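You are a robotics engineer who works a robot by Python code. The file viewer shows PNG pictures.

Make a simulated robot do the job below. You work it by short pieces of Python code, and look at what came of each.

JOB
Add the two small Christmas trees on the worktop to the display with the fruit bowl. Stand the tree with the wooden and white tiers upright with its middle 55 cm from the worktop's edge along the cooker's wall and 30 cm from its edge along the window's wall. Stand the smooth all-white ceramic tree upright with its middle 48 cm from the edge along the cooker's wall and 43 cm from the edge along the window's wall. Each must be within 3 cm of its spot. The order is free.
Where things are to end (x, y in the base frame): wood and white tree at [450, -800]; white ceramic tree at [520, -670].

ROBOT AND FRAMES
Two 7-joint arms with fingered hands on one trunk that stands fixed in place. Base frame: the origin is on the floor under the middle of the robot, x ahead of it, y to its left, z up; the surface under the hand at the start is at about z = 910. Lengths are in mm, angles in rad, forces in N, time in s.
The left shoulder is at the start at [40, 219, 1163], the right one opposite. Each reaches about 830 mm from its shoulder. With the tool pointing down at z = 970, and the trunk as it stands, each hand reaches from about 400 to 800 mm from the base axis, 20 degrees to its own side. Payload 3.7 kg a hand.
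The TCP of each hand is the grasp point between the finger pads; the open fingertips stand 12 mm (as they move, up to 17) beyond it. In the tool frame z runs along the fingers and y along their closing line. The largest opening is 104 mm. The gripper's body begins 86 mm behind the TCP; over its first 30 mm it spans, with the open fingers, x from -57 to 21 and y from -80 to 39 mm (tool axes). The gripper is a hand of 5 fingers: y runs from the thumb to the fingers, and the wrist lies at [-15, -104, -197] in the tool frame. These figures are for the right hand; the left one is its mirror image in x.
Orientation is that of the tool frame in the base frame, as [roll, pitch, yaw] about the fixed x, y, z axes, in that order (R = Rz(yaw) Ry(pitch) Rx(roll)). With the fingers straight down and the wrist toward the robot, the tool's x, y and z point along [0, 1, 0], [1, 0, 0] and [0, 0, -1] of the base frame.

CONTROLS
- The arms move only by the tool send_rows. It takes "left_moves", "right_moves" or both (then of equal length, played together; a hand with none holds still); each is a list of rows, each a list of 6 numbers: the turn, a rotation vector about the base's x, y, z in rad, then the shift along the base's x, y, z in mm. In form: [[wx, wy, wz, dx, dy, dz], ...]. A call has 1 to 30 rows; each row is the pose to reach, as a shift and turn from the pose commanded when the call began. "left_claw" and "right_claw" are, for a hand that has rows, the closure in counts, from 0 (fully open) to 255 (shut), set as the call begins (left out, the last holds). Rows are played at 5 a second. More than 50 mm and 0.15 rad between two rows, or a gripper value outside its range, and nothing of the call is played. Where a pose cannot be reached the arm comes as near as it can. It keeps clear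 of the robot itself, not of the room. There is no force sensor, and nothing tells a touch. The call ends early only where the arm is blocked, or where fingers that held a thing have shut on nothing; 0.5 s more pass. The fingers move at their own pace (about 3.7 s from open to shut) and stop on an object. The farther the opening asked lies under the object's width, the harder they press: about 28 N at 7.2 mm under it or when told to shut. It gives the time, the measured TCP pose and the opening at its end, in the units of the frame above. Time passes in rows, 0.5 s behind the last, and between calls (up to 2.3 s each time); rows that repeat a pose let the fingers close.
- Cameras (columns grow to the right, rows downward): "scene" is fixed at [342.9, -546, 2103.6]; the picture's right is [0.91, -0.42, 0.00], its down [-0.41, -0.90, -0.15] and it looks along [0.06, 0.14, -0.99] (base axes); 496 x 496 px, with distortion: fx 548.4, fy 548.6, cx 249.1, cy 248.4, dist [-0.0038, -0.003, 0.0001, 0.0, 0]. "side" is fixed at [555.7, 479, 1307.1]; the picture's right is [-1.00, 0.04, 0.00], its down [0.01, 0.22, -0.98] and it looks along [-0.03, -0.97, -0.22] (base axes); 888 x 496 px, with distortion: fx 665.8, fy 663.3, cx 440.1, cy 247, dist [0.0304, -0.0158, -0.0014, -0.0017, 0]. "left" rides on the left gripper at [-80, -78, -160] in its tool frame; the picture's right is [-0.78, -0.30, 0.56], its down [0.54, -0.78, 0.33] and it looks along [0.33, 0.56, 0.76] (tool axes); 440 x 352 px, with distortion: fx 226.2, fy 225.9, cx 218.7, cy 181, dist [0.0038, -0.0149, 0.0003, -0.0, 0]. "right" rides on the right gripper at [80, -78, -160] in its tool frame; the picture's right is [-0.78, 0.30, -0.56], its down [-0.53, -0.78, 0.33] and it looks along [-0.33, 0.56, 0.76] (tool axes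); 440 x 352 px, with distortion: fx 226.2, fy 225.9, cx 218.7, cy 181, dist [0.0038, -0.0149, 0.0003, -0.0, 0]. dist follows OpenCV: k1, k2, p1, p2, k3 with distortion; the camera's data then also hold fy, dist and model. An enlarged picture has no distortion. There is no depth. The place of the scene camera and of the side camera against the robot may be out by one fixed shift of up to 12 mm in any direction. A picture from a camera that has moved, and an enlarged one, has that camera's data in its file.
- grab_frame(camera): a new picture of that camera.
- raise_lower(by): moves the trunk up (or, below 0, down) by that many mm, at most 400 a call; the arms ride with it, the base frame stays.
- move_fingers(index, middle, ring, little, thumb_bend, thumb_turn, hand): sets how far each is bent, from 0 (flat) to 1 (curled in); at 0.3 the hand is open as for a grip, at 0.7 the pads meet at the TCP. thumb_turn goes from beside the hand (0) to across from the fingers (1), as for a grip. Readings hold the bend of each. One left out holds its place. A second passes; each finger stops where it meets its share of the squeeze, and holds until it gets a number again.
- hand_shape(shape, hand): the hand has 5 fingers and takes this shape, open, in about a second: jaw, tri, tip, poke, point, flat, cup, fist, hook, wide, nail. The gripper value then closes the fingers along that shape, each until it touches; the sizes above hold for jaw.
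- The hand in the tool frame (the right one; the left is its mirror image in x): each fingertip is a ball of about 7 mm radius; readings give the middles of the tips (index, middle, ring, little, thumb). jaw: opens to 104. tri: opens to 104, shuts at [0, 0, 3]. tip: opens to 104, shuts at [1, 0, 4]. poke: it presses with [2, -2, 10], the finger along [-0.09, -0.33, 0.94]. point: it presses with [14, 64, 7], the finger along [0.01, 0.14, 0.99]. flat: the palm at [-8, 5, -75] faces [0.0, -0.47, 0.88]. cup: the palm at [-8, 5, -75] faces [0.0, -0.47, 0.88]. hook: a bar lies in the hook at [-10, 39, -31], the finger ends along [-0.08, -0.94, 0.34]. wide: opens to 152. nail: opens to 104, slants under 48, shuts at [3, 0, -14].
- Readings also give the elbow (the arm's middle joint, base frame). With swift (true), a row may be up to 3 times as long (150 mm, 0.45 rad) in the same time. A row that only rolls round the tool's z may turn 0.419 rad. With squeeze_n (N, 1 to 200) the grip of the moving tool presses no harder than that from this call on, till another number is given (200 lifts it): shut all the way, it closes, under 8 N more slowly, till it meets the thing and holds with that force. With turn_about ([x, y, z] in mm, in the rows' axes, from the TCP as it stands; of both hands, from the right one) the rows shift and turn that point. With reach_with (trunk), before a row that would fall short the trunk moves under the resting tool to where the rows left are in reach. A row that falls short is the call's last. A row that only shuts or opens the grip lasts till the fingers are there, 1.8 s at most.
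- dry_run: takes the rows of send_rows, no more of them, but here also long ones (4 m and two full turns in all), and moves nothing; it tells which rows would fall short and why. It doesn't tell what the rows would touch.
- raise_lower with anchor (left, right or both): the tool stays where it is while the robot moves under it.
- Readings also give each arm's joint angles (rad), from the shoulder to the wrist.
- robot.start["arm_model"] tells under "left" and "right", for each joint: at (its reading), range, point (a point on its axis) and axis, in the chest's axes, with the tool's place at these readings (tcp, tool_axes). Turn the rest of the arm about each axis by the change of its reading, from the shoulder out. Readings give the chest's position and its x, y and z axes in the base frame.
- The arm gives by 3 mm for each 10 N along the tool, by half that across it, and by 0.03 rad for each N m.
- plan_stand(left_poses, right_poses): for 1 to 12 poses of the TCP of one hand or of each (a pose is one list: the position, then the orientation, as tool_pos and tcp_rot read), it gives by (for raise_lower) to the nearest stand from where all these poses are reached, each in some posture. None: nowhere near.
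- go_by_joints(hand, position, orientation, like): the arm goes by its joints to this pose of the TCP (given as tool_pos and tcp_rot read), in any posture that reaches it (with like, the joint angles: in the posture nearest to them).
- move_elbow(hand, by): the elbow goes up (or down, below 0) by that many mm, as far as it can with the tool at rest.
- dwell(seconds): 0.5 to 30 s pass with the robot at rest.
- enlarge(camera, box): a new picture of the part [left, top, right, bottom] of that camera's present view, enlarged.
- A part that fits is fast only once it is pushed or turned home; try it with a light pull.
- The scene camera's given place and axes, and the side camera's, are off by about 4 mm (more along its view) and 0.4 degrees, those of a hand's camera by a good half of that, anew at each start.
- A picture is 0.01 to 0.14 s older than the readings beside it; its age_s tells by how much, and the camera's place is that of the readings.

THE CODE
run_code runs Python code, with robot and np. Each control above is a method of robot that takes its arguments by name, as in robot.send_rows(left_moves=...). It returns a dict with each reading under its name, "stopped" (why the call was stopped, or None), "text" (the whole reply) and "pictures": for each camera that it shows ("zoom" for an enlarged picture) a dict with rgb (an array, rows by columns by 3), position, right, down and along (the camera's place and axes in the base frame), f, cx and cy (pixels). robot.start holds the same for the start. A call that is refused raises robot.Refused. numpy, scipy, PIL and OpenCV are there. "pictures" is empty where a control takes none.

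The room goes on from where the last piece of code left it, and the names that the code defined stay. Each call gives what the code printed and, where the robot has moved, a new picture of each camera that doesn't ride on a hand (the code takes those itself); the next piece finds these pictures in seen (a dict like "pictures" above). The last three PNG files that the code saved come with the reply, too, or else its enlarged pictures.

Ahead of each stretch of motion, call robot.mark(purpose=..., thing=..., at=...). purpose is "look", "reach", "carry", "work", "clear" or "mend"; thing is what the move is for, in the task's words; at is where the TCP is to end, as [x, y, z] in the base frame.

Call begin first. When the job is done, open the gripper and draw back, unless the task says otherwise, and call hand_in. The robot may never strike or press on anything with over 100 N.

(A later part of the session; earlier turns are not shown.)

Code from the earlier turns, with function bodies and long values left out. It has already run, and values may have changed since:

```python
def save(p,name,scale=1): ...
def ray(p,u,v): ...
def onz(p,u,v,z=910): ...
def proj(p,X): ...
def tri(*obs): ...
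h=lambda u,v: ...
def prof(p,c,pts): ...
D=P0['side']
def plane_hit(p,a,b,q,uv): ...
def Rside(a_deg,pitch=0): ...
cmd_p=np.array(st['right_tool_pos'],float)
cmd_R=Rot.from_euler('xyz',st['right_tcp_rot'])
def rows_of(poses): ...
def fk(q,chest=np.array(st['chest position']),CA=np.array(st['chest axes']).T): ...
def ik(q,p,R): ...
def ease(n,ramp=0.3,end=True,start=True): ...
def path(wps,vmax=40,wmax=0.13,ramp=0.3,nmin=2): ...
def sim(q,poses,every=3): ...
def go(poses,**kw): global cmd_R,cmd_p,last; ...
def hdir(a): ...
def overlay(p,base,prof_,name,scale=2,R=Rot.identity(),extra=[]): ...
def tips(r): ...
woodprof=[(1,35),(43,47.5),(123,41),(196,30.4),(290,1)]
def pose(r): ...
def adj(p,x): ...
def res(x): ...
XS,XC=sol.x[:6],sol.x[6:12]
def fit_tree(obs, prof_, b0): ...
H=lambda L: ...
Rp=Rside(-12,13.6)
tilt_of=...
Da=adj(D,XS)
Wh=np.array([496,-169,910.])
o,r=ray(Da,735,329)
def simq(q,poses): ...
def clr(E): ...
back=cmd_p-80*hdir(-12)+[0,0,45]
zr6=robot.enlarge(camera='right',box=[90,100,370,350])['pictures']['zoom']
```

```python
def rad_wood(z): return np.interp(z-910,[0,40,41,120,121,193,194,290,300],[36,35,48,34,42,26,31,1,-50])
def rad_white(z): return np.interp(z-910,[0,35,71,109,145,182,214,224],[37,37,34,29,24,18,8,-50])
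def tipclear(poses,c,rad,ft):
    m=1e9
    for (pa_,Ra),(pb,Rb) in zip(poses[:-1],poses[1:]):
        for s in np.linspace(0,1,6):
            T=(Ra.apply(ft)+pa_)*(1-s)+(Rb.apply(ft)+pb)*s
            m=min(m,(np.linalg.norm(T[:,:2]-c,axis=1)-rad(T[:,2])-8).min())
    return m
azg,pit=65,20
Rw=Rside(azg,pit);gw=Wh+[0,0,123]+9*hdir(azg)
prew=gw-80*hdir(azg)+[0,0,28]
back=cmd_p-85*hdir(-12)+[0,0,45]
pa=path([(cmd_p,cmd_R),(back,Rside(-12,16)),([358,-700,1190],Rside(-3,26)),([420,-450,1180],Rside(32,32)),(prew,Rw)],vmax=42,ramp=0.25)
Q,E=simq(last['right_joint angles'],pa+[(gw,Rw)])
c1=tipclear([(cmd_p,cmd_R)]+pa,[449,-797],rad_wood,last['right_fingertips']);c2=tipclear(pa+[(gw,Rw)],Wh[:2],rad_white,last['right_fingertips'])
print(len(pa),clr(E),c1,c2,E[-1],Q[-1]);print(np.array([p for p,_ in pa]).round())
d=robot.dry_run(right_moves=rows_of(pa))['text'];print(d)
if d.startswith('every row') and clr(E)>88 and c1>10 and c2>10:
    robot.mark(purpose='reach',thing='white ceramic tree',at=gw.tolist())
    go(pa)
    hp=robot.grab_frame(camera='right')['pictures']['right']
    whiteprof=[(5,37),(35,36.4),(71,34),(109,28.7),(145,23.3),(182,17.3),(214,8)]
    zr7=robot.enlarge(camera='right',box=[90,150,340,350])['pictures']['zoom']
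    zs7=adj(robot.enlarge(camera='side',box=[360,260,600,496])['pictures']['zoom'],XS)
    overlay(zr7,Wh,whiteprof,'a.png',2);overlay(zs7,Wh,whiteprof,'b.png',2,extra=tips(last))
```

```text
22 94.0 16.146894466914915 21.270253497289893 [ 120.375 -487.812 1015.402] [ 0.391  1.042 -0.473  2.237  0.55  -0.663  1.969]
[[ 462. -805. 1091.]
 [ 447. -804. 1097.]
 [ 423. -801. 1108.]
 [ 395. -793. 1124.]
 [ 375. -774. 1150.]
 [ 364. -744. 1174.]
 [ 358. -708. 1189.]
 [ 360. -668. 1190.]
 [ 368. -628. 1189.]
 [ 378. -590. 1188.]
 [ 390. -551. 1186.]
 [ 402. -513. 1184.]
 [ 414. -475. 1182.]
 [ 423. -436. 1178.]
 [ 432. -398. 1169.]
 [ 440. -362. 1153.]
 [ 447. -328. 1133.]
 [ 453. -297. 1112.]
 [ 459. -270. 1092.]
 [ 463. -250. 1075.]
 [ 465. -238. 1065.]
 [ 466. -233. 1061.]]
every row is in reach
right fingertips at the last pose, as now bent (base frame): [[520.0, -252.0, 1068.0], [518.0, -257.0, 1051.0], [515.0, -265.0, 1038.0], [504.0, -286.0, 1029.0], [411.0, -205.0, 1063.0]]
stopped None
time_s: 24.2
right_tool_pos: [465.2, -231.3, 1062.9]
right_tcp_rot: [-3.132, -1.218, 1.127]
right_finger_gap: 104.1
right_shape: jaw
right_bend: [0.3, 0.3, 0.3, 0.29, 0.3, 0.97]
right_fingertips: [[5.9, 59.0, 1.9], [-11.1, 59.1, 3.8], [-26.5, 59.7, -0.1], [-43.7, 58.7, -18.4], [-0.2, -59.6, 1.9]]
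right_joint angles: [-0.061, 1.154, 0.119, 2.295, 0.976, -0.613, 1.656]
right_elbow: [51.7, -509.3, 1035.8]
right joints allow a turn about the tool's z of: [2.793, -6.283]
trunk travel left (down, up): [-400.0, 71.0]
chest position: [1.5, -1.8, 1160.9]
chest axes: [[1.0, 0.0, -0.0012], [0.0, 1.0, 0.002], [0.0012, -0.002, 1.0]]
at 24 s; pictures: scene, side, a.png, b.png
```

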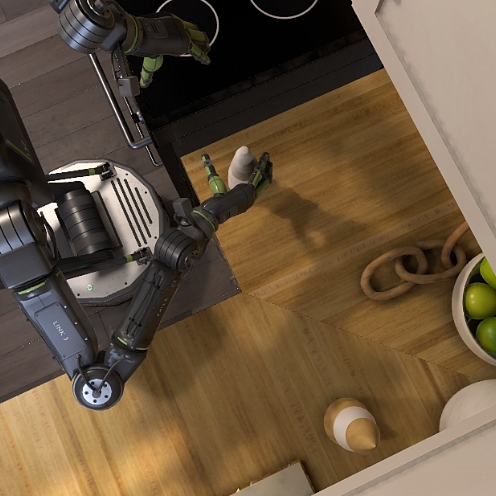

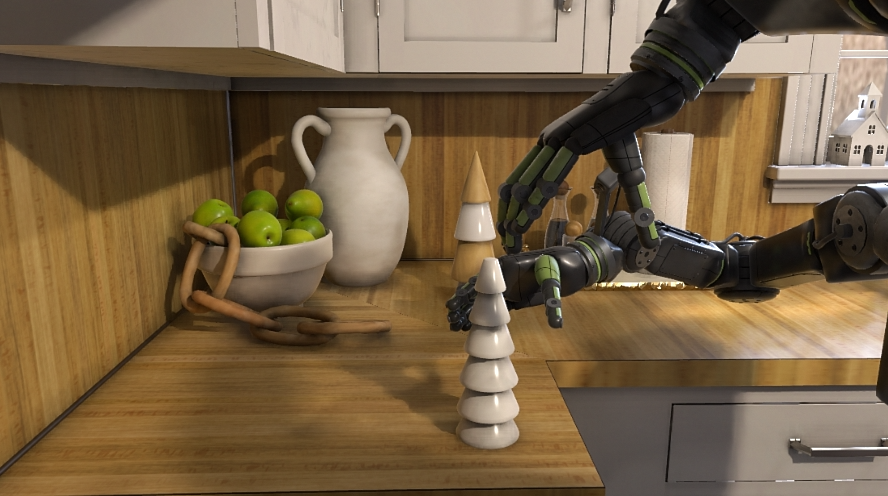

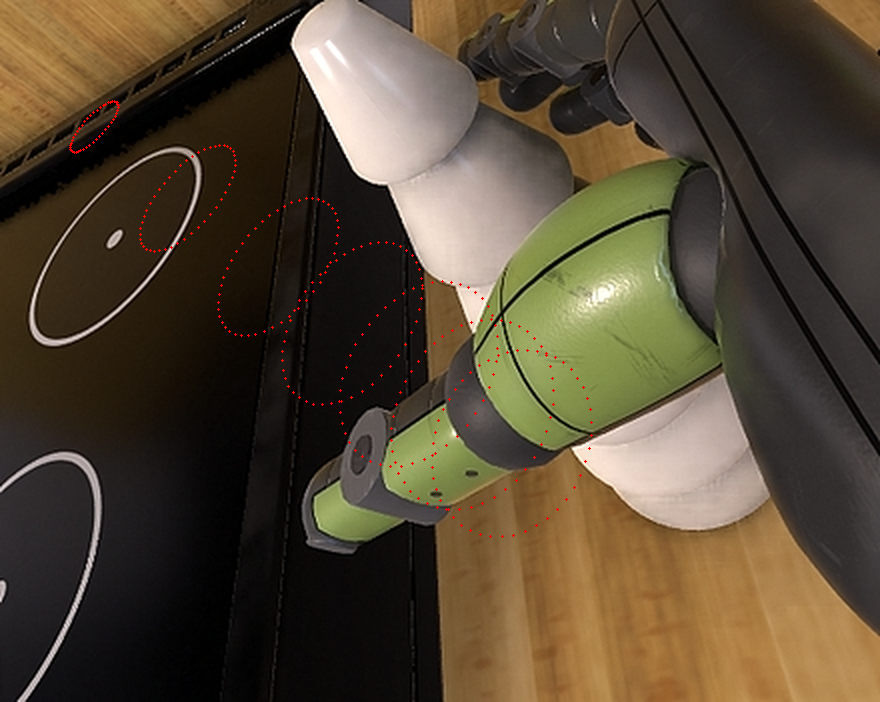

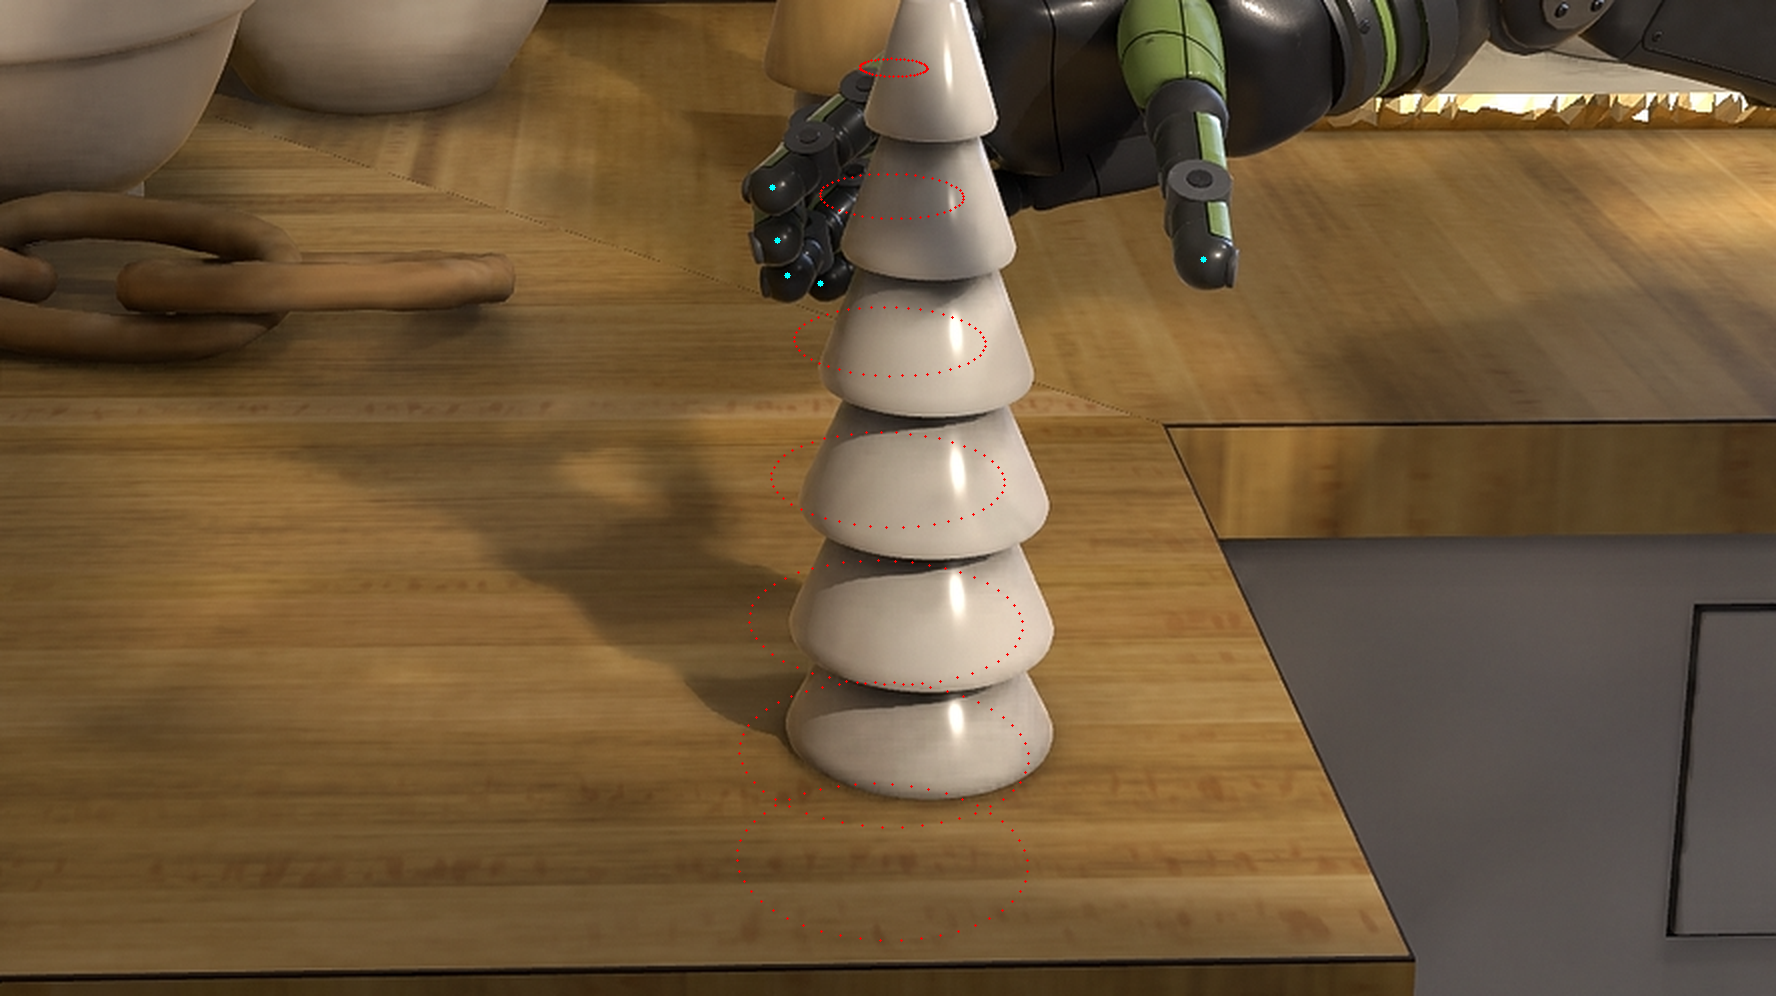

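```python
zs8=adj(robot.enlarge(camera='side',box=[380,240,600,460])['pictures']['zoom'],XS)
zc8=adj(robot.enlarge(camera='scene',box=[190,125,290,225])['pictures']['zoom'],XC)
zr8=robot.enlarge(camera='right',box=[120,120,370,320])['pictures']['zoom']
obs=[(zs7,0,H([(787,722),(1053,733)])),(zs7,1,H([(790,622),(1054,630)])),(zs7,2,H([(801,497),(1049,505)])),(zs7,3,H([(820,372),(1034,378)])),(zs7,4,H([(842,244),(1016,249)])),(zs7,5,H([(865,116),(998,120)])),
(zr7,5,H([(360,172),(385,185),(477,95)])),(zr7,4,H([(430,272),(460,287),(572,178)]))]
b,Rt=fit_tree(obs,whiteprof,[480,-235,910])
Wh=np.r_[b[:2]+Rt.apply([0,0,110])[:2],910]
overlay(zr8,Wh,whiteprof,'a.png',2);overlay(zs8,Wh,whiteprof,'b.png',1,extra=tips(last));overlay(zc8,Wh,whiteprof,'c.png',2,extra=tips(last))
p,R=pose(last);print(Wh,R.inv().apply(np.r_[Wh[:2],p[2]]-p))
```

```text
base [ 478.625 -241.     908.664] tilt deg [ 0.763 -0.028] rms 0.517633477841863
[ 478.571 -242.465  910.   ] [-1.5   16.83  -4.236]
at 24 s; pictures: a.png, b.png, c.png
```

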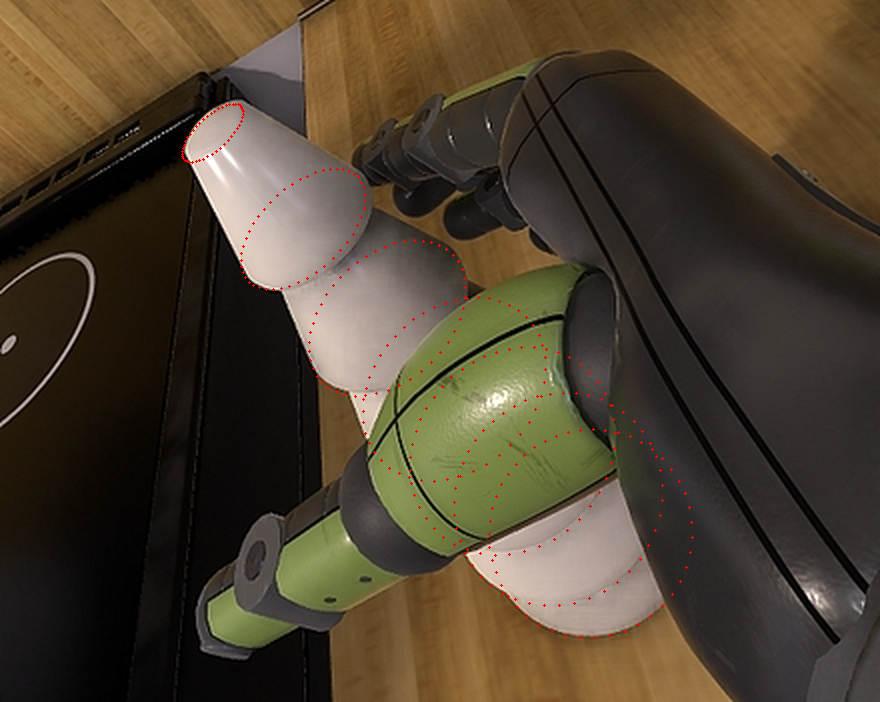

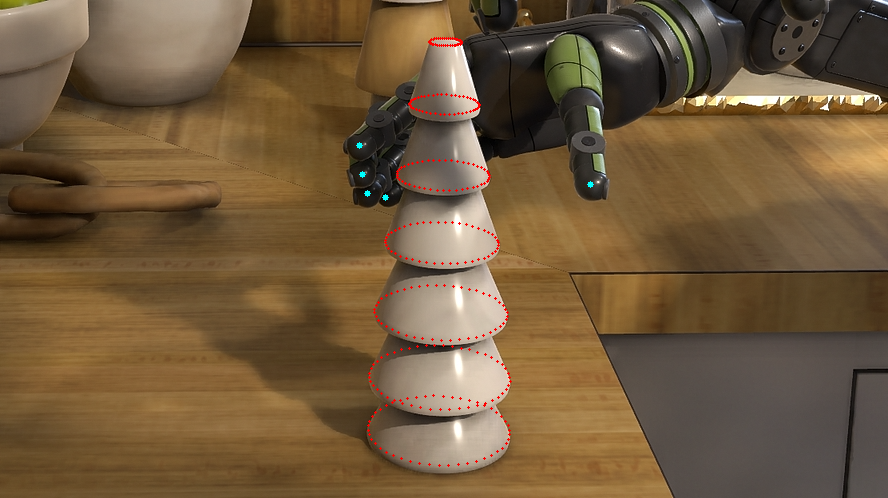

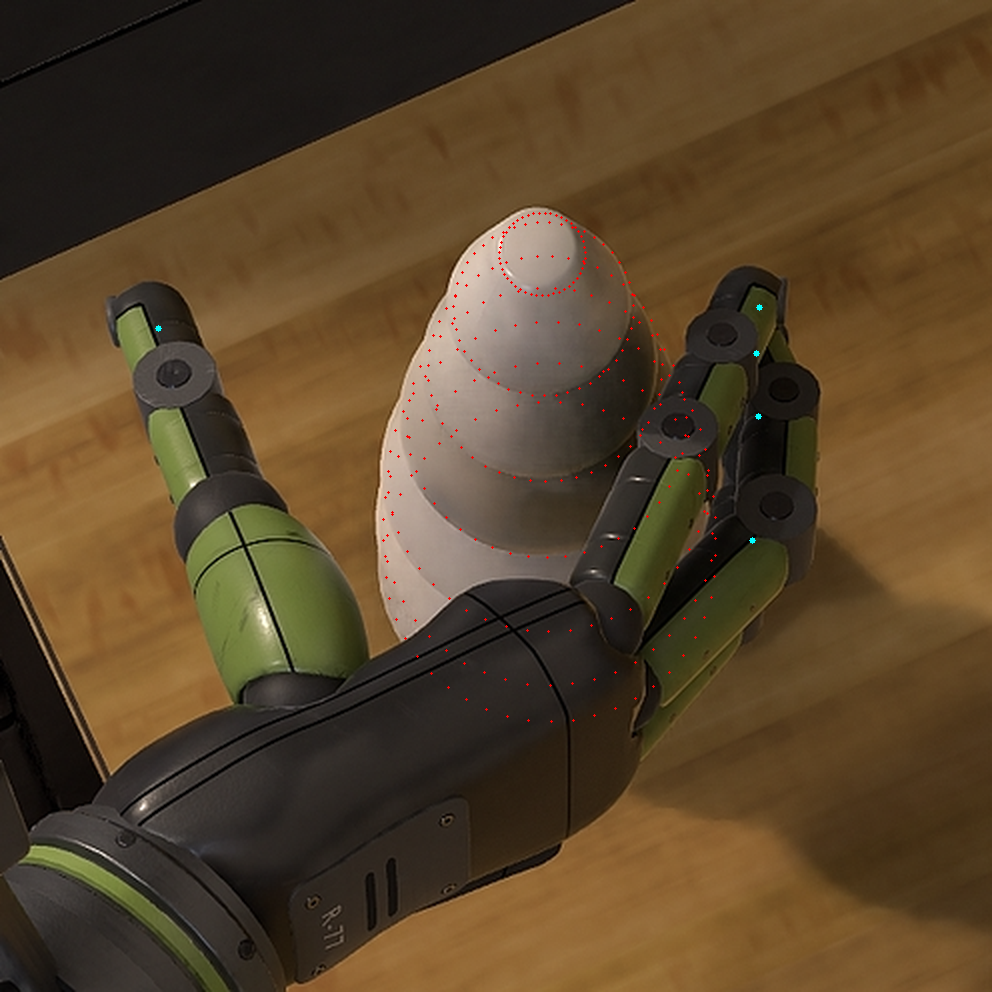

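```python
Wh=np.array([478.3,-241.7,910]);pit=18
Rw=Rside(azg,pit);gw=Wh+[0.8,-1.2,120.5]+10*hdir(azg)
pg=path([(cmd_p,cmd_R),(np.r_[cmd_p[:2]+(gw-cmd_p)[:2]*0.7,cmd_p[2]-10],Rside(azg,19)),(gw,Rw)],vmax=14)
Q,E=simq(last['right_joint angles'],pg);print(clr(E),E[-1],Q[-1],tipclear([(cmd_p,cmd_R)]+pg,Wh[:2],rad_white,last['right_fingertips']))
if clr(E)>82:
    robot.mark(purpose='reach',thing='white ceramic tree',at=gw.tolist())
    go(pg)
    zs8=adj(robot.enlarge(camera='side',box=[380,240,600,460])['pictures']['zoom'],XS)
    zc8=adj(robot.enlarge(camera='scene',box=[190,125,290,225])['pictures']['zoom'],XC)
    overlay(zs8,Wh,whiteprof,'b.png',1,extra=tips(last));overlay(zc8,Wh,whiteprof,'c.png',1,extra=tips(last))
```

```text
107.0 [  54.422 -500.007 1017.083] [-0.038  1.092 -0.003  2.187  0.958 -0.493  1.569] 10.9057728887468
stopped None
time_s: 25.5
right_tool_pos: [481.7, -230.9, 1031.8]
right_tcp_rot: [-3.138, -1.256, 1.128]
right_finger_gap: 104.1
right_shape: jaw
right_bend: [0.3, 0.3, 0.3, 0.29, 0.3, 0.97]
right_fingertips: [[5.9, 59.0, 1.9], [-11.1, 59.1, 3.8], [-26.5, 59.7, -0.1], [-43.7, 58.7, -18.4], [-0.2, -59.6, 1.9]]
right_joint angles: [-0.03, 1.079, 0.005, 2.21, 0.935, -0.524, 1.59]
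right_elbow: [54.3, -500.3, 1012.4]
right joints allow a turn about the tool's z of: [2.793, -6.283]
trunk travel left (down, up): [-400.0, 71.0]
chest position: [1.6, -1.7, 1160.9]
chest axes: [[1.0, 0.0, -0.0013], [0.0, 1.0, 0.0019], [0.0013, -0.0019, 1.0]]
at 25 s; pictures: scene, side, b.png, c.png
```

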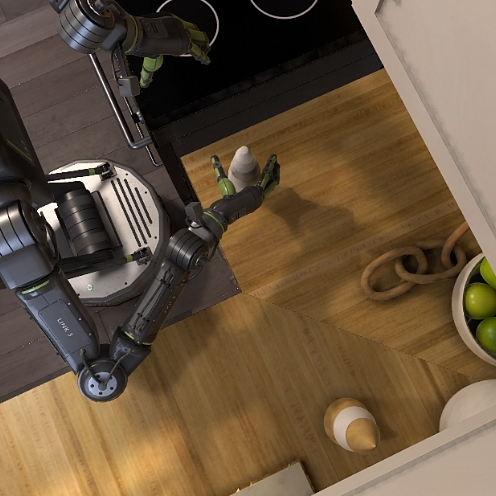

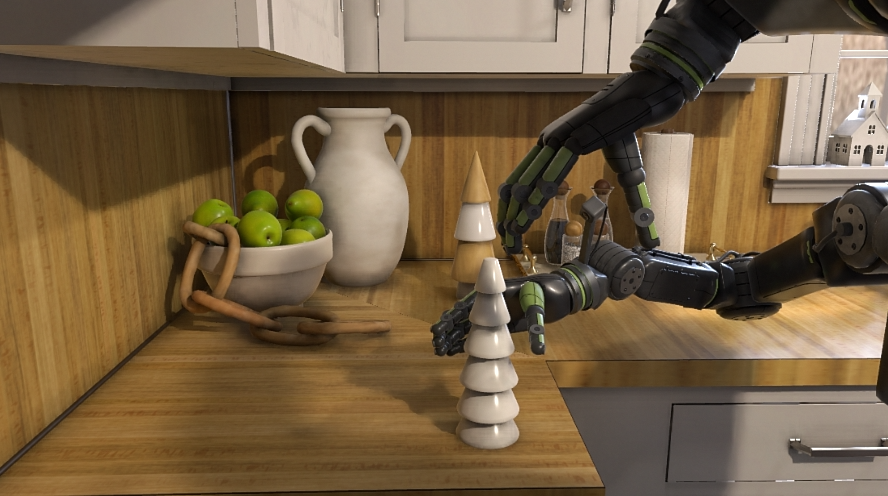

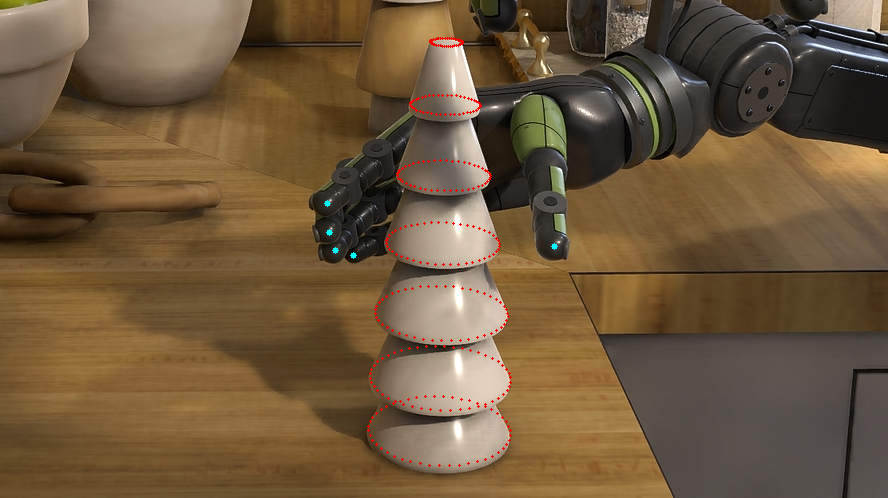

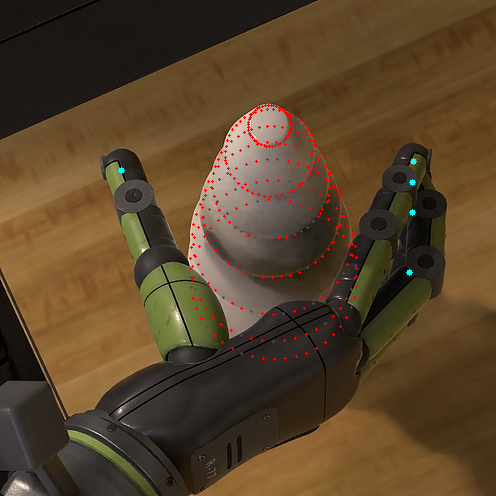

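```python
go([(gw,Rw)]*2,right_claw=255,squeeze_n=22)
zs8=adj(robot.enlarge(camera='side',box=[380,240,600,460])['pictures']['zoom'],XS)
zc8=adj(robot.enlarge(camera='scene',box=[190,125,290,225])['pictures']['zoom'],XC)
zr8=robot.enlarge(camera='right',box=[110,110,380,326])['pictures']['zoom']
overlay(zr8,Wh,whiteprof,'a.png',2);overlay(zs8,Wh,whiteprof,'b.png',1,extra=tips(last));overlay(zc8,Wh,whiteprof,'c.png',1,extra=tips(last))
```

```text
stopped None
time_s: 28.8
right_tool_pos: [481.2, -231.9, 1032.7]
right_tcp_rot: [3.136, -1.257, 1.139]
right_finger_gap: 36.6
right_shape: jaw
right_bend: [0.61, 0.54, 0.55, 0.38, 0.55, 1.0]
right_fingertips: [[6.1, 20.0, 3.8], [-10.9, 28.7, 3.3], [-28.0, 27.8, 0.6], [-43.0, 49.9, -16.0], [0.4, -23.7, 2.8]]
right_joint angles: [-0.03, 1.08, 0.003, 2.208, 0.937, -0.522, 1.588]
right_elbow: [56.7, -497.1, 1014.6]
right joints allow a turn about the tool's z of: [2.793, -6.283]
trunk travel left (down, up): [-400.0, 71.0]
chest position: [1.3, -0.7, 1162.0]
chest axes: [[1.0, 0.0001, -0.0013], [-0.0001, 1.0, 0.0015], [0.0013, -0.0015, 1.0]]
at 29 s; pictures: scene, side, a.png, b.png, c.png
```

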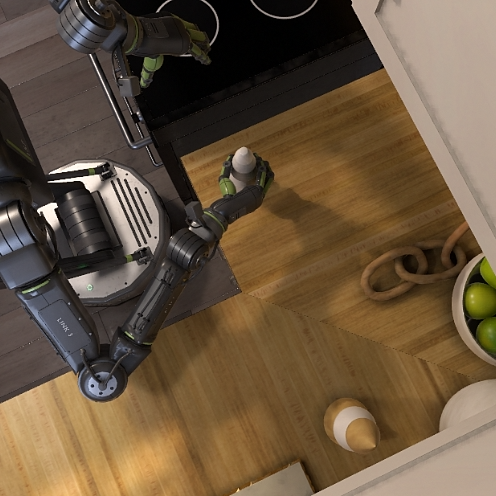

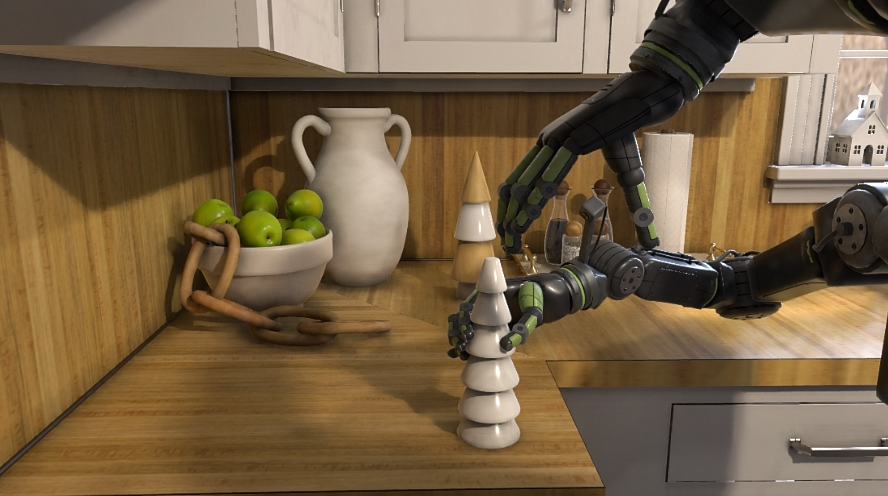

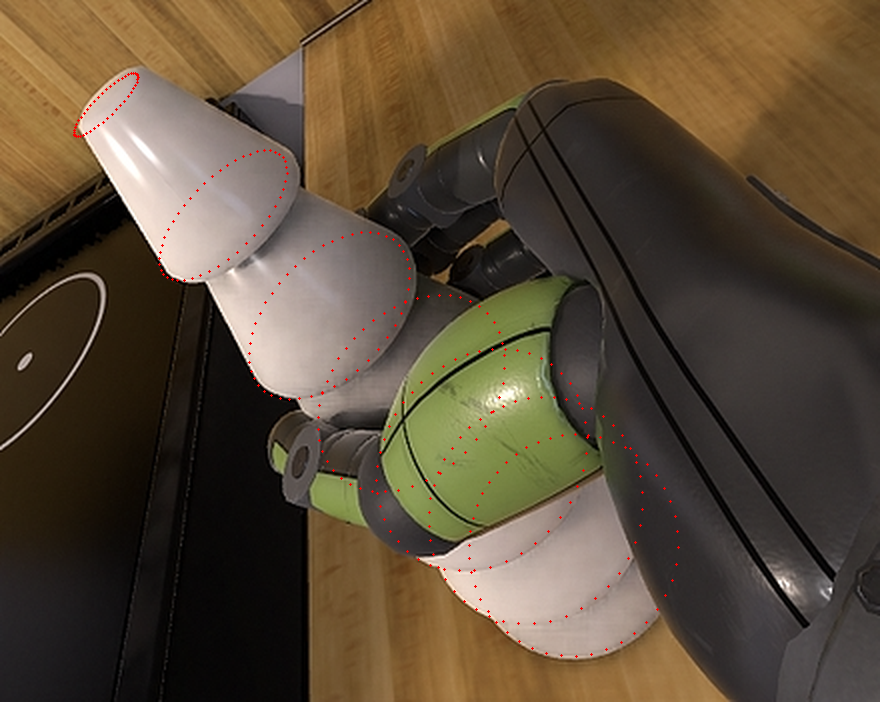

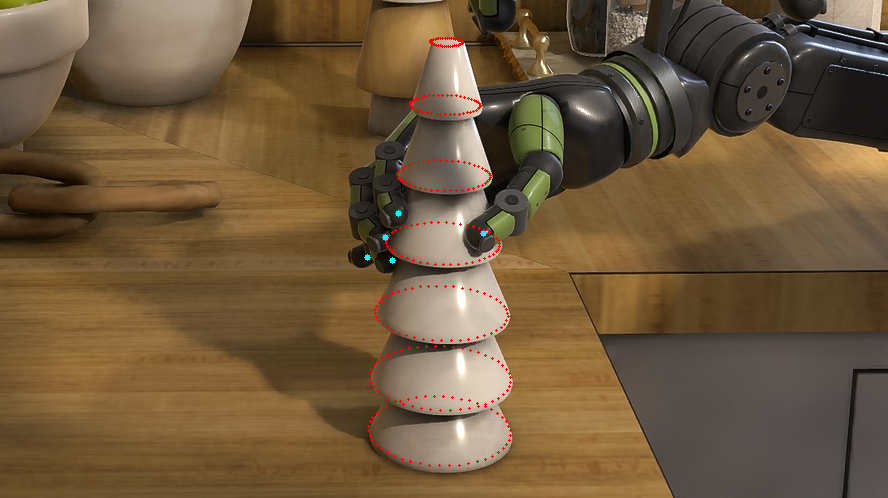

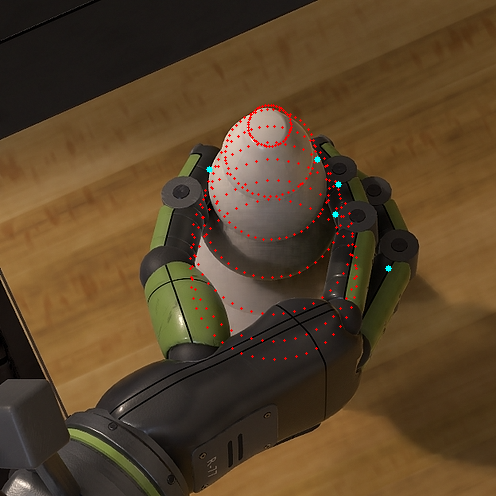

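```python
grasp_read=last;p0,R0=pose(last);relb=R0.inv().apply(np.array([478,-243,910.])-p0);reln=R0.inv().apply([0,0,1])
robot.mark(purpose='carry',thing='white ceramic tree',at=[531,-673,1035])
up=gw+[6,-30,55]
go(path([(gw,Rw),(gw+[0,-3,24],Rw),(up,Rside(62,pit))],vmax=22))
p,R=pose(last);b=p+R.apply(relb);Rt=tilt_of(R.apply(reln))
zs8=adj(robot.enlarge(camera='side',box=[380,190,600,410])['pictures']['zoom'],XS)
zr8=robot.enlarge(camera='right',box=[110,110,380,326])['pictures']['zoom']
overlay(zr8,b,whiteprof,'a.png',2,R=Rt);overlay(zs8,b,whiteprof,'b.png',2,R=Rt)
```

```text
stopped None
time_s: 30.1
right_tool_pos: [488.3, -261.9, 1087.2]
right_tcp_rot: [-3.129, -1.257, 1.069]
right_finger_gap: 24.5
right_shape: jaw
right_bend: [0.7, 0.64, 0.61, 0.48, 0.61, 1.0]
right_fingertips: [[5.2, 9.4, 2.4], [-10.4, 17.0, 2.0], [-28.2, 20.4, -0.6], [-41.6, 39.3, -13.1], [-0.1, -11.3, -0.1]]
right_joint angles: [-0.012, 1.199, 0.136, 2.21, 1.052, -0.588, 1.655]
right_elbow: [57.5, -517.7, 1051.2]
right joints allow a turn about the tool's z of: [2.094, -6.283]
trunk travel left (down, up): [-400.0, 71.0]
chest position: [1.5, -2.6, 1163.1]
chest axes: [[1.0, 0.0, -0.0018], [0.0, 1.0, 0.0024], [0.0018, -0.0024, 1.0]]
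at 30 s; pictures: scene, side, a.png, b.png
```

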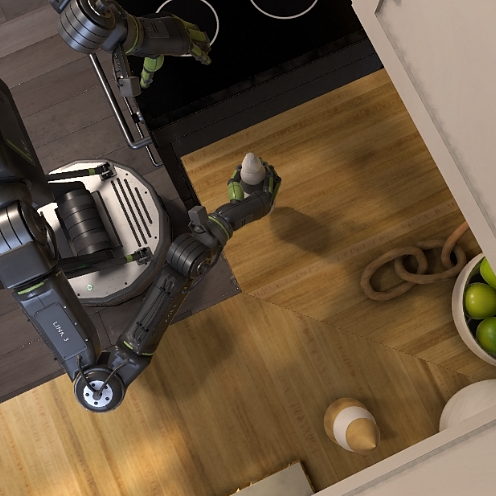

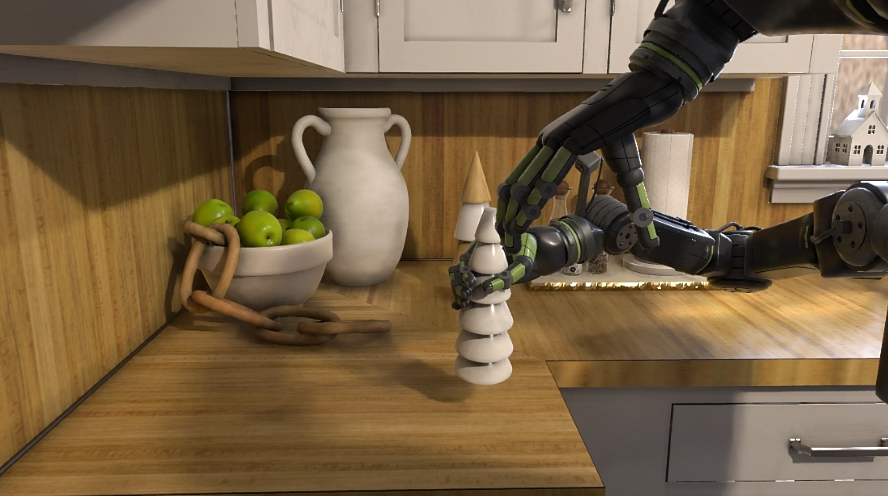

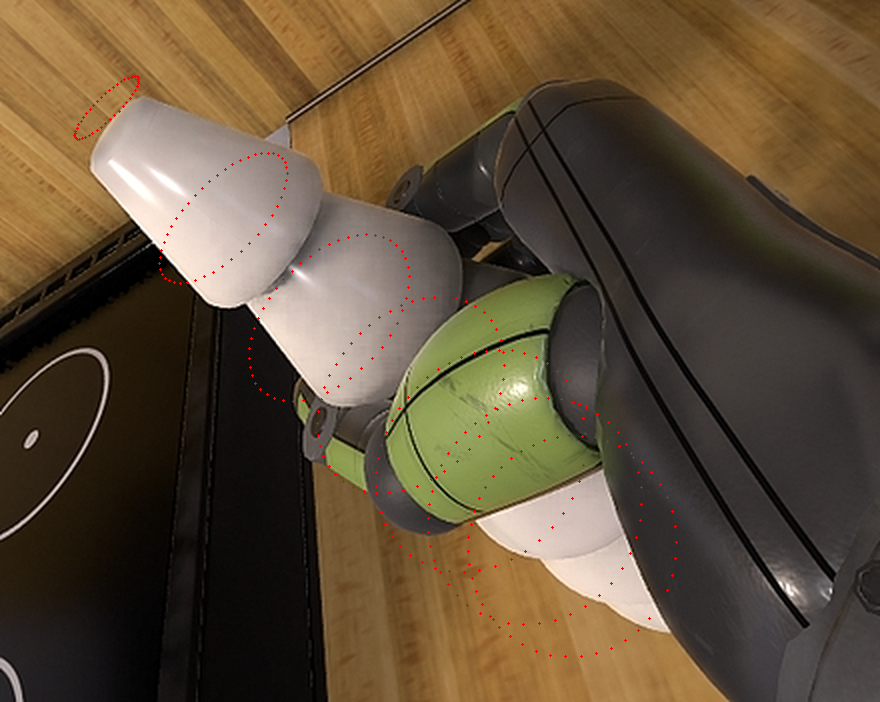

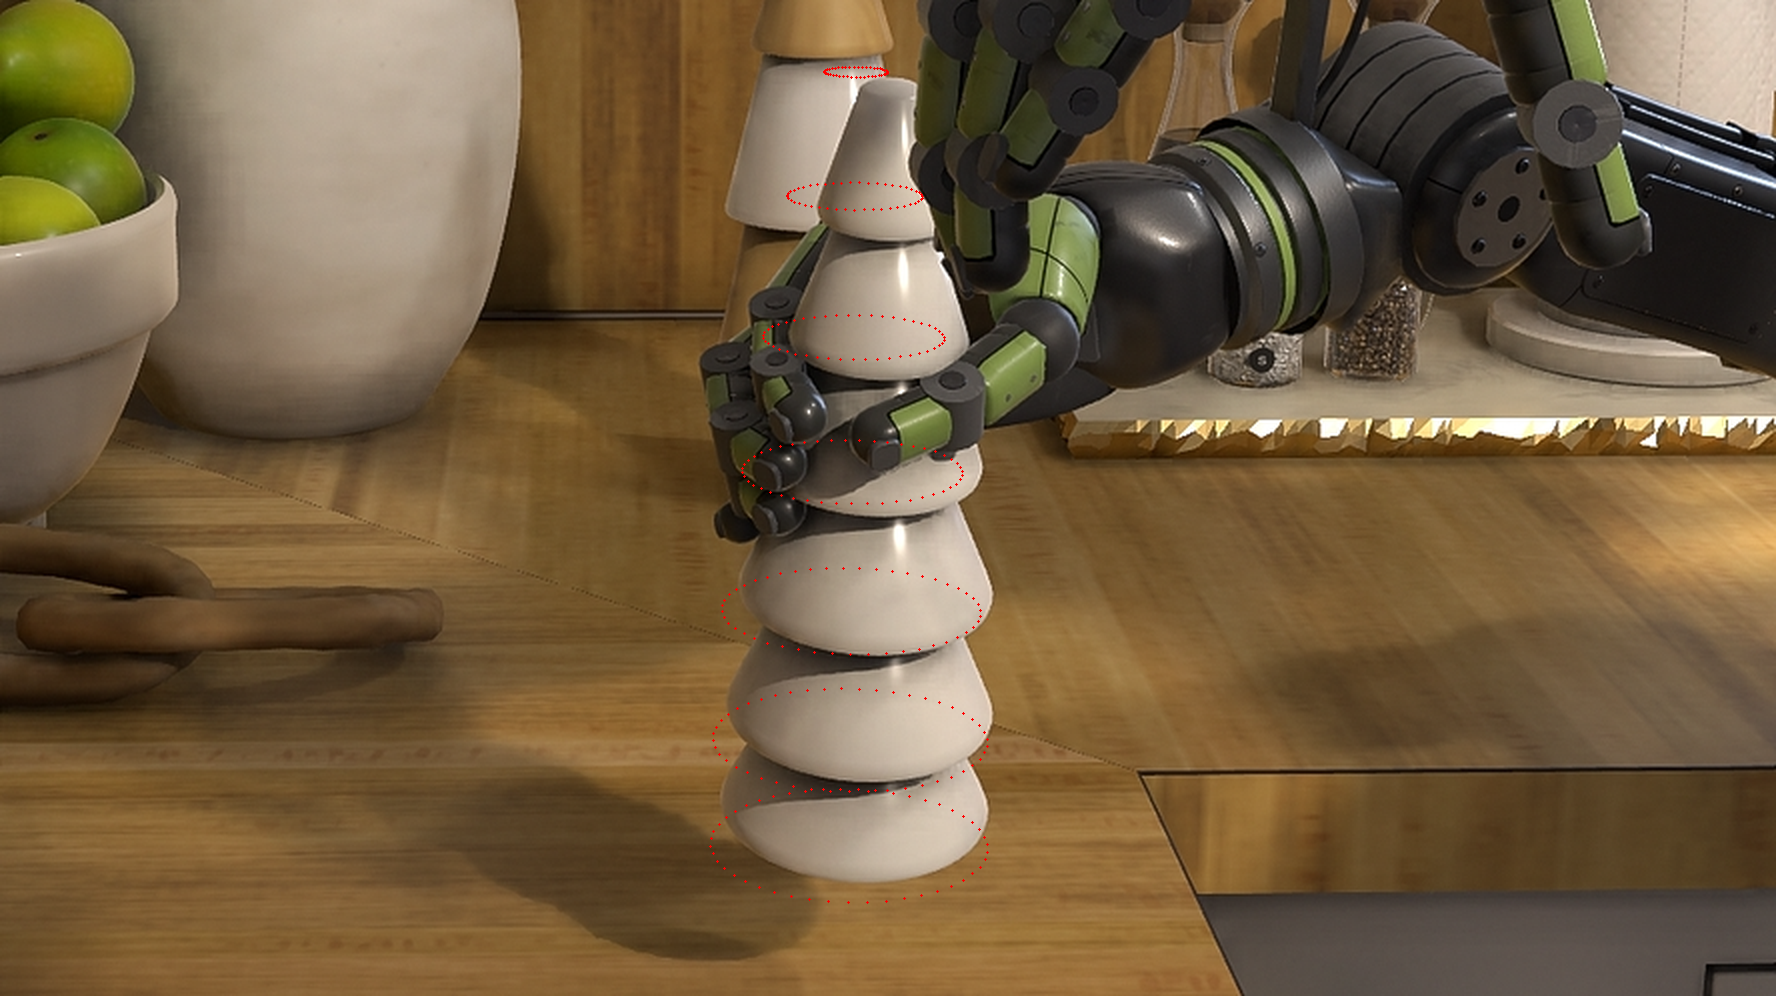

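```python
obs=[(zs8,0,H([(721,797),(988,812)])),(zs8,1,H([(727,702),(992,715)])),(zs8,2,H([(740,580),(992,594)])),(zs8,3,H([(982,468)])),(zs8,4,H([(792,330),(967,338)])),(zs8,5,H([(819,208)])),(zs8,'tip',H([(889,87)])),
(zr8,6,H([(91,165),(147,98)])),(zr8,5,H([(225,308),(208,302),(322,185),(312,163)])),(zr8,4,H([(345,407),(322,400),(463,265),(450,235)])),(zr8,2,H([(510,545),(560,559)])),(zr8,1,H([(575,590),(605,603)])),(zr8,0,H([(640,625),(665,632)]))]
b,Rt=fit_tree(obs,whiteprof,b)
p,R=pose(last);relb=R.inv().apply(b-p);reln=R.inv().apply(Rt.apply([0,0,1]));print(relb,reln)
zc8=adj(robot.enlarge(camera='scene',box=[200,130,300,230])['pictures']['zoom'],XC)
overlay(zr8,b,whiteprof,'a.png',2,R=Rt);overlay(zs8,b,whiteprof,'b.png',1,R=Rt);overlay(zc8,b,whiteprof,'c.png',2,R=Rt)
```

```text
base [ 478.793 -310.883  963.948] tilt deg [-9.632 -0.721] rms 0.5957317375831492
[-131.901   15.135   -7.344] [ 0.981 -0.094 -0.169]
at 30 s; pictures: a.png, b.png, c.png
```

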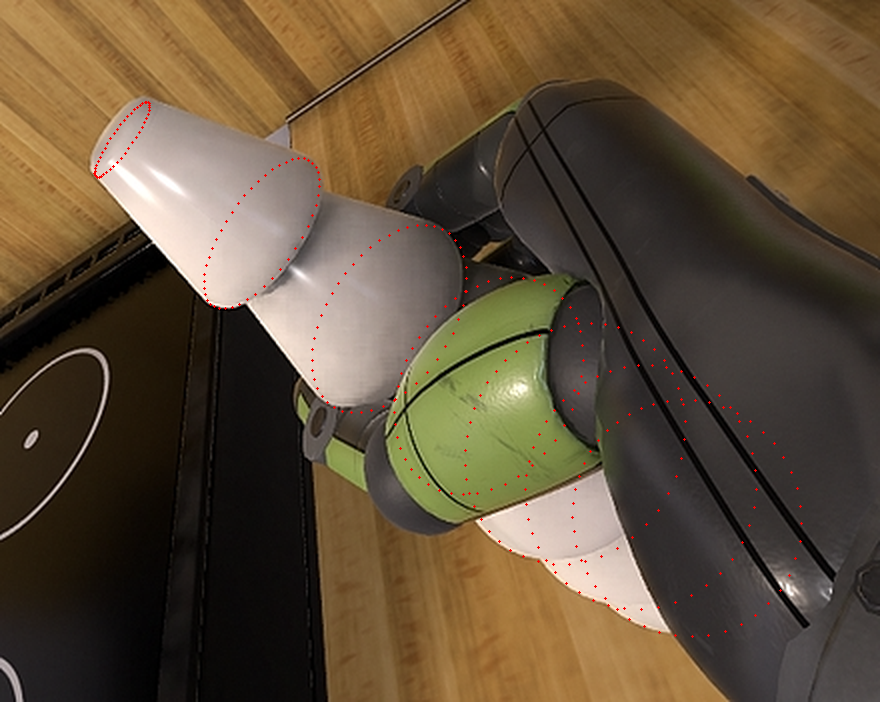

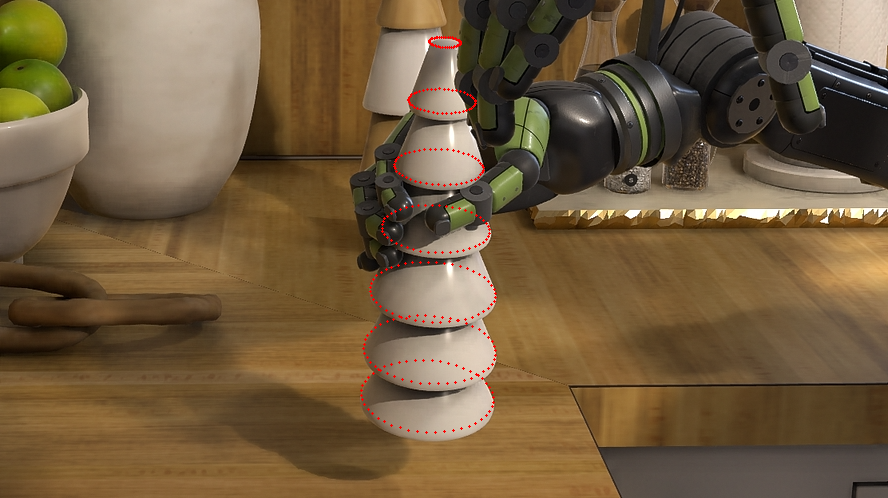

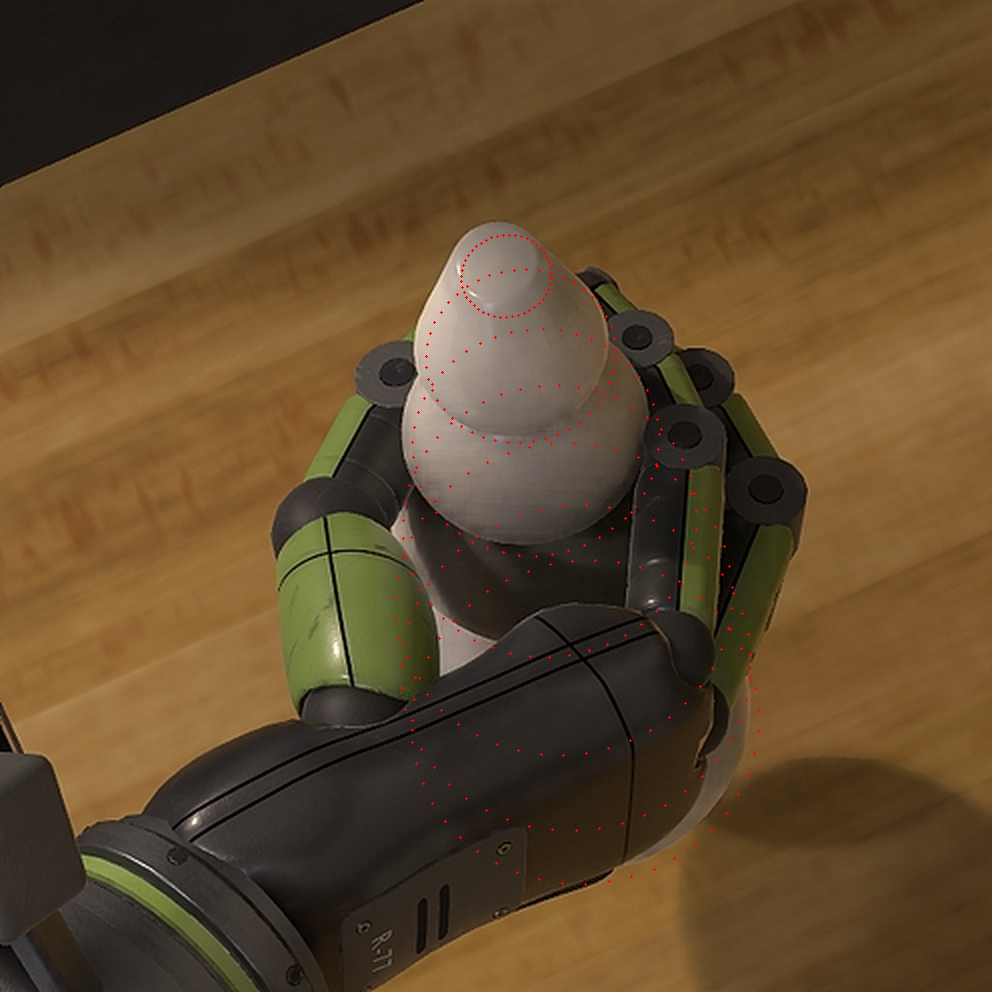

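```python
z9=robot.enlarge(camera='right',box=[110,110,380,326]);print(z9['text'][:300]);z9=z9['pictures']['zoom']
overlay(z9,b,whiteprof,'a.png',2,R=Rt)
def level(az,reln):
    R=Rside(az,10);return tilt_of(R.apply(reln)).inv()*R
for az in (-10,-20,-30):
    Rq=level(az,reln);place=np.array([520,-670,910.])-Rq.apply(relb)
    for mid in (Rside(22,18),level(22,reln)):
        pc=path([(cmd_p,cmd_R),([525,-460,1088],mid),(place+[0,0,25],Rq)],vmax=32,wmax=0.11)
        Q,E=simq(last['right_joint angles'],pc+[(place,Rq)])
        Q2,E2=simq(Q[-1],path([(place,Rq),(place-120*hdir(az)+[0,0,60],Rside(az,18))]))
        print(az,place,len(pc),clr(E),clr(E2),E[-1],Q[-1],Rq.inv().apply(np.array([449,-797,1033])-place))
```

```text
1.61 times; it has an f, cx and cy of its own
-10 [ 549.745 -672.174 1039.581] 17 49.0 50.0 [ 116.533 -448.125  957.81 ] [ 0.269  0.79   0.313  1.514 -0.066 -0.814  2.22 ] [ -6.699 140.411 -77.553]
-10 [ 549.745 -672.174 1039.581] 18 45.0 45.0 [ 122.327 -440.145  951.394] [ 0.287  0.752  0.346  1.514 -0.068 -0.811  2.161] [ -6.699 140.411 -77.553]
-20 [ 548.916 -677.306 1039.581] 17 51.0 47.0 [ 139.718 -435.757  954.313] [ 0.36   0.74   0.236  1.497 -0.302 -0.967  2.371] [ -1.942 146.612 -53.425]
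-20 [ 548.916 -677.306 1039.581] 18 41.0 40.0 [ 147.421 -423.779  946.187] [ 0.379  0.686  0.288  1.497 -0.322 -0.949  2.301] [ -1.942 146.612 -53.425]
-30 [ 547.208 -682.216 1039.581] 20 55.0 47.0 [ 164.344 -426.563  958.156] [ 0.461  0.707  0.139  1.437 -0.486 -1.121  2.5  ] [  2.532 148.469 -28.53 ]
-30 [ 547.208 -682.216 1039.581] 20 40.0 42.0 [ 172.964 -411.28   948.848] [ 0.476  0.64   0.213  1.437 -0.532 -1.086  2.428] [  2.532 148.469 -28.53 ]
at 30 s; pictures: a.png
```

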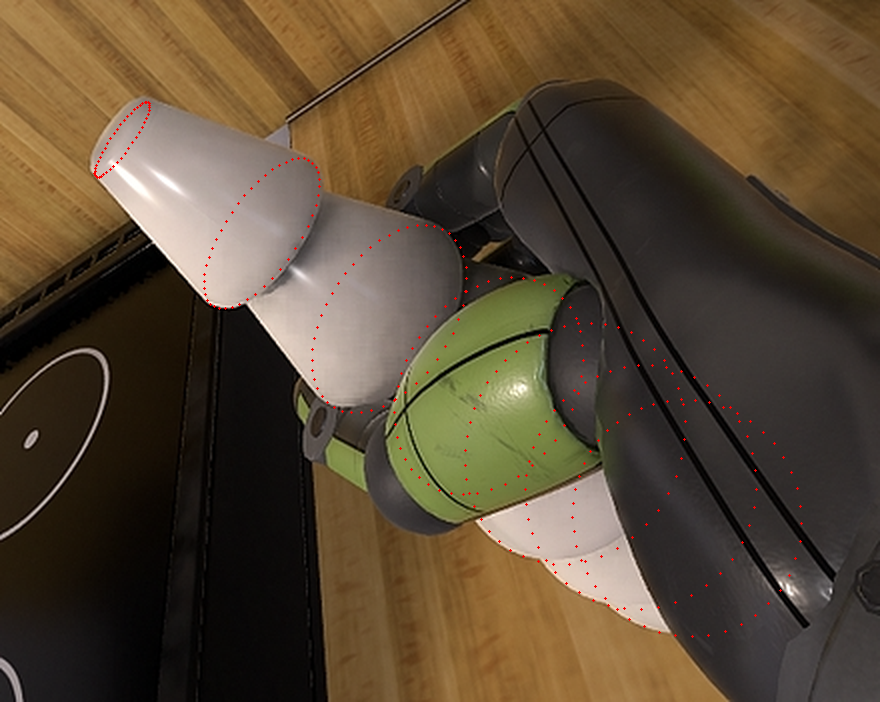

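```python
def raise_el(q,by):
    q=np.array(q,float);P,R,pts,_=fk(q);z0=pts[3][2]
    for _ in range(500):
        _,_,pts,axs=fk(q)
        if pts[3][2]>=z0+by:break
        J=np.r_[np.cross(axs,P-pts).T/300,axs.T];n=np.linalg.svd(J)[2][-1]
        if fk(q+0.01*n)[2][3][2]<pts[3][2]:n=-n
        q=ik(q+0.01*n,P,R)
    return q
for az in (-8,-15):
  Rq=level(az,reln);place=np.array([520,-670,910.])-Rq.apply(relb)
  for by,zm,pm in ((0,1130,22),(0,1150,25),(50,1088,18),(70,1088,18),(90,1088,18),(110,1088,18)):
    q0=raise_el(last['right_joint angles'],by)
    pc=path([(cmd_p,cmd_R),([525,-460,zm],Rside(22,pm)),(place+[0,0,25],Rq)],vmax=32,wmax=0.11)
    Q,E=simq(q0,pc+[(place,Rq)])
    Q2,E2=simq(Q[-1],path([(place,Rq),(place-120*hdir(az)+[0,0,60],Rside(az,18))]))
    print(az,by,zm,pm,clr(E),clr(E2),E[-2].round(),E[-1].round(),Q[-1])
```

```text
-8 0 1130 22 71.0 76.0 [ 100. -480.  993.] [  98. -472.  981.] [ 0.204  0.912  0.233  1.512 -0.014 -0.785  2.359]
-8 0 1150 25 86.0 92.0 [  93. -491. 1008.] [  91. -483.  996.] [ 0.18   0.978  0.174  1.512 -0.014 -0.786  2.463]
-8 50 1088 18 67.0 71.0 [ 103. -476.  989.] [ 100. -468.  977.] [ 0.212  0.892  0.25   1.512 -0.013 -0.784  2.328]
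-8 70 1088 18 76.0 81.0 [  98. -483.  998.] [  95. -476.  986.] [ 0.196  0.933  0.214  1.512 -0.014 -0.785  2.392]
-8 90 1088 18 87.0 94.0 [  92. -492. 1010.] [  90. -485.  997.] [ 0.178  0.985  0.168  1.512 -0.015 -0.786  2.473]
-8 110 1088 18 240.0 213.0 [  85. -533. 1167.] [  93. -532. 1166.] [-1.303  1.682  0.955  1.512 -0.015 -0.796  3.41 ]
-15 0 1130 22 73.0 77.0 [ 114. -476.  993.] [ 110. -470.  983.] [ 0.268  0.906  0.143  1.511 -0.157 -0.918  2.498]
-15 0 1150 25 94.0 101.0 [ 105. -492. 1015.] [ 102. -486. 1004.] [ 0.252  1.     0.048  1.511 -0.132 -0.932  2.624]
-15 50 1088 18 62.0 65.0 [ 120. -467.  983.] [ 116. -460.  972.] [ 0.281  0.856  0.191  1.511 -0.169 -0.909  2.429]
-15 70 1088 18 71.0 75.0 [ 115. -475.  992.] [ 111. -469.  981.] [ 0.27   0.899  0.15   1.511 -0.158 -0.916  2.488]
-15 90 1088 18 82.0 88.0 [ 109. -484. 1003.] [ 106. -478.  992.] [ 0.259  0.952  0.098  1.511 -0.145 -0.925  2.559]
-15 110 1088 18 239.0 218.0 [ 103. -530. 1172.] [ 110. -528. 1170.] [-1.318  1.741  0.957  1.511  0.053 -0.959  3.421]
at 30 s; pictures: none, as the robot has not moved
```

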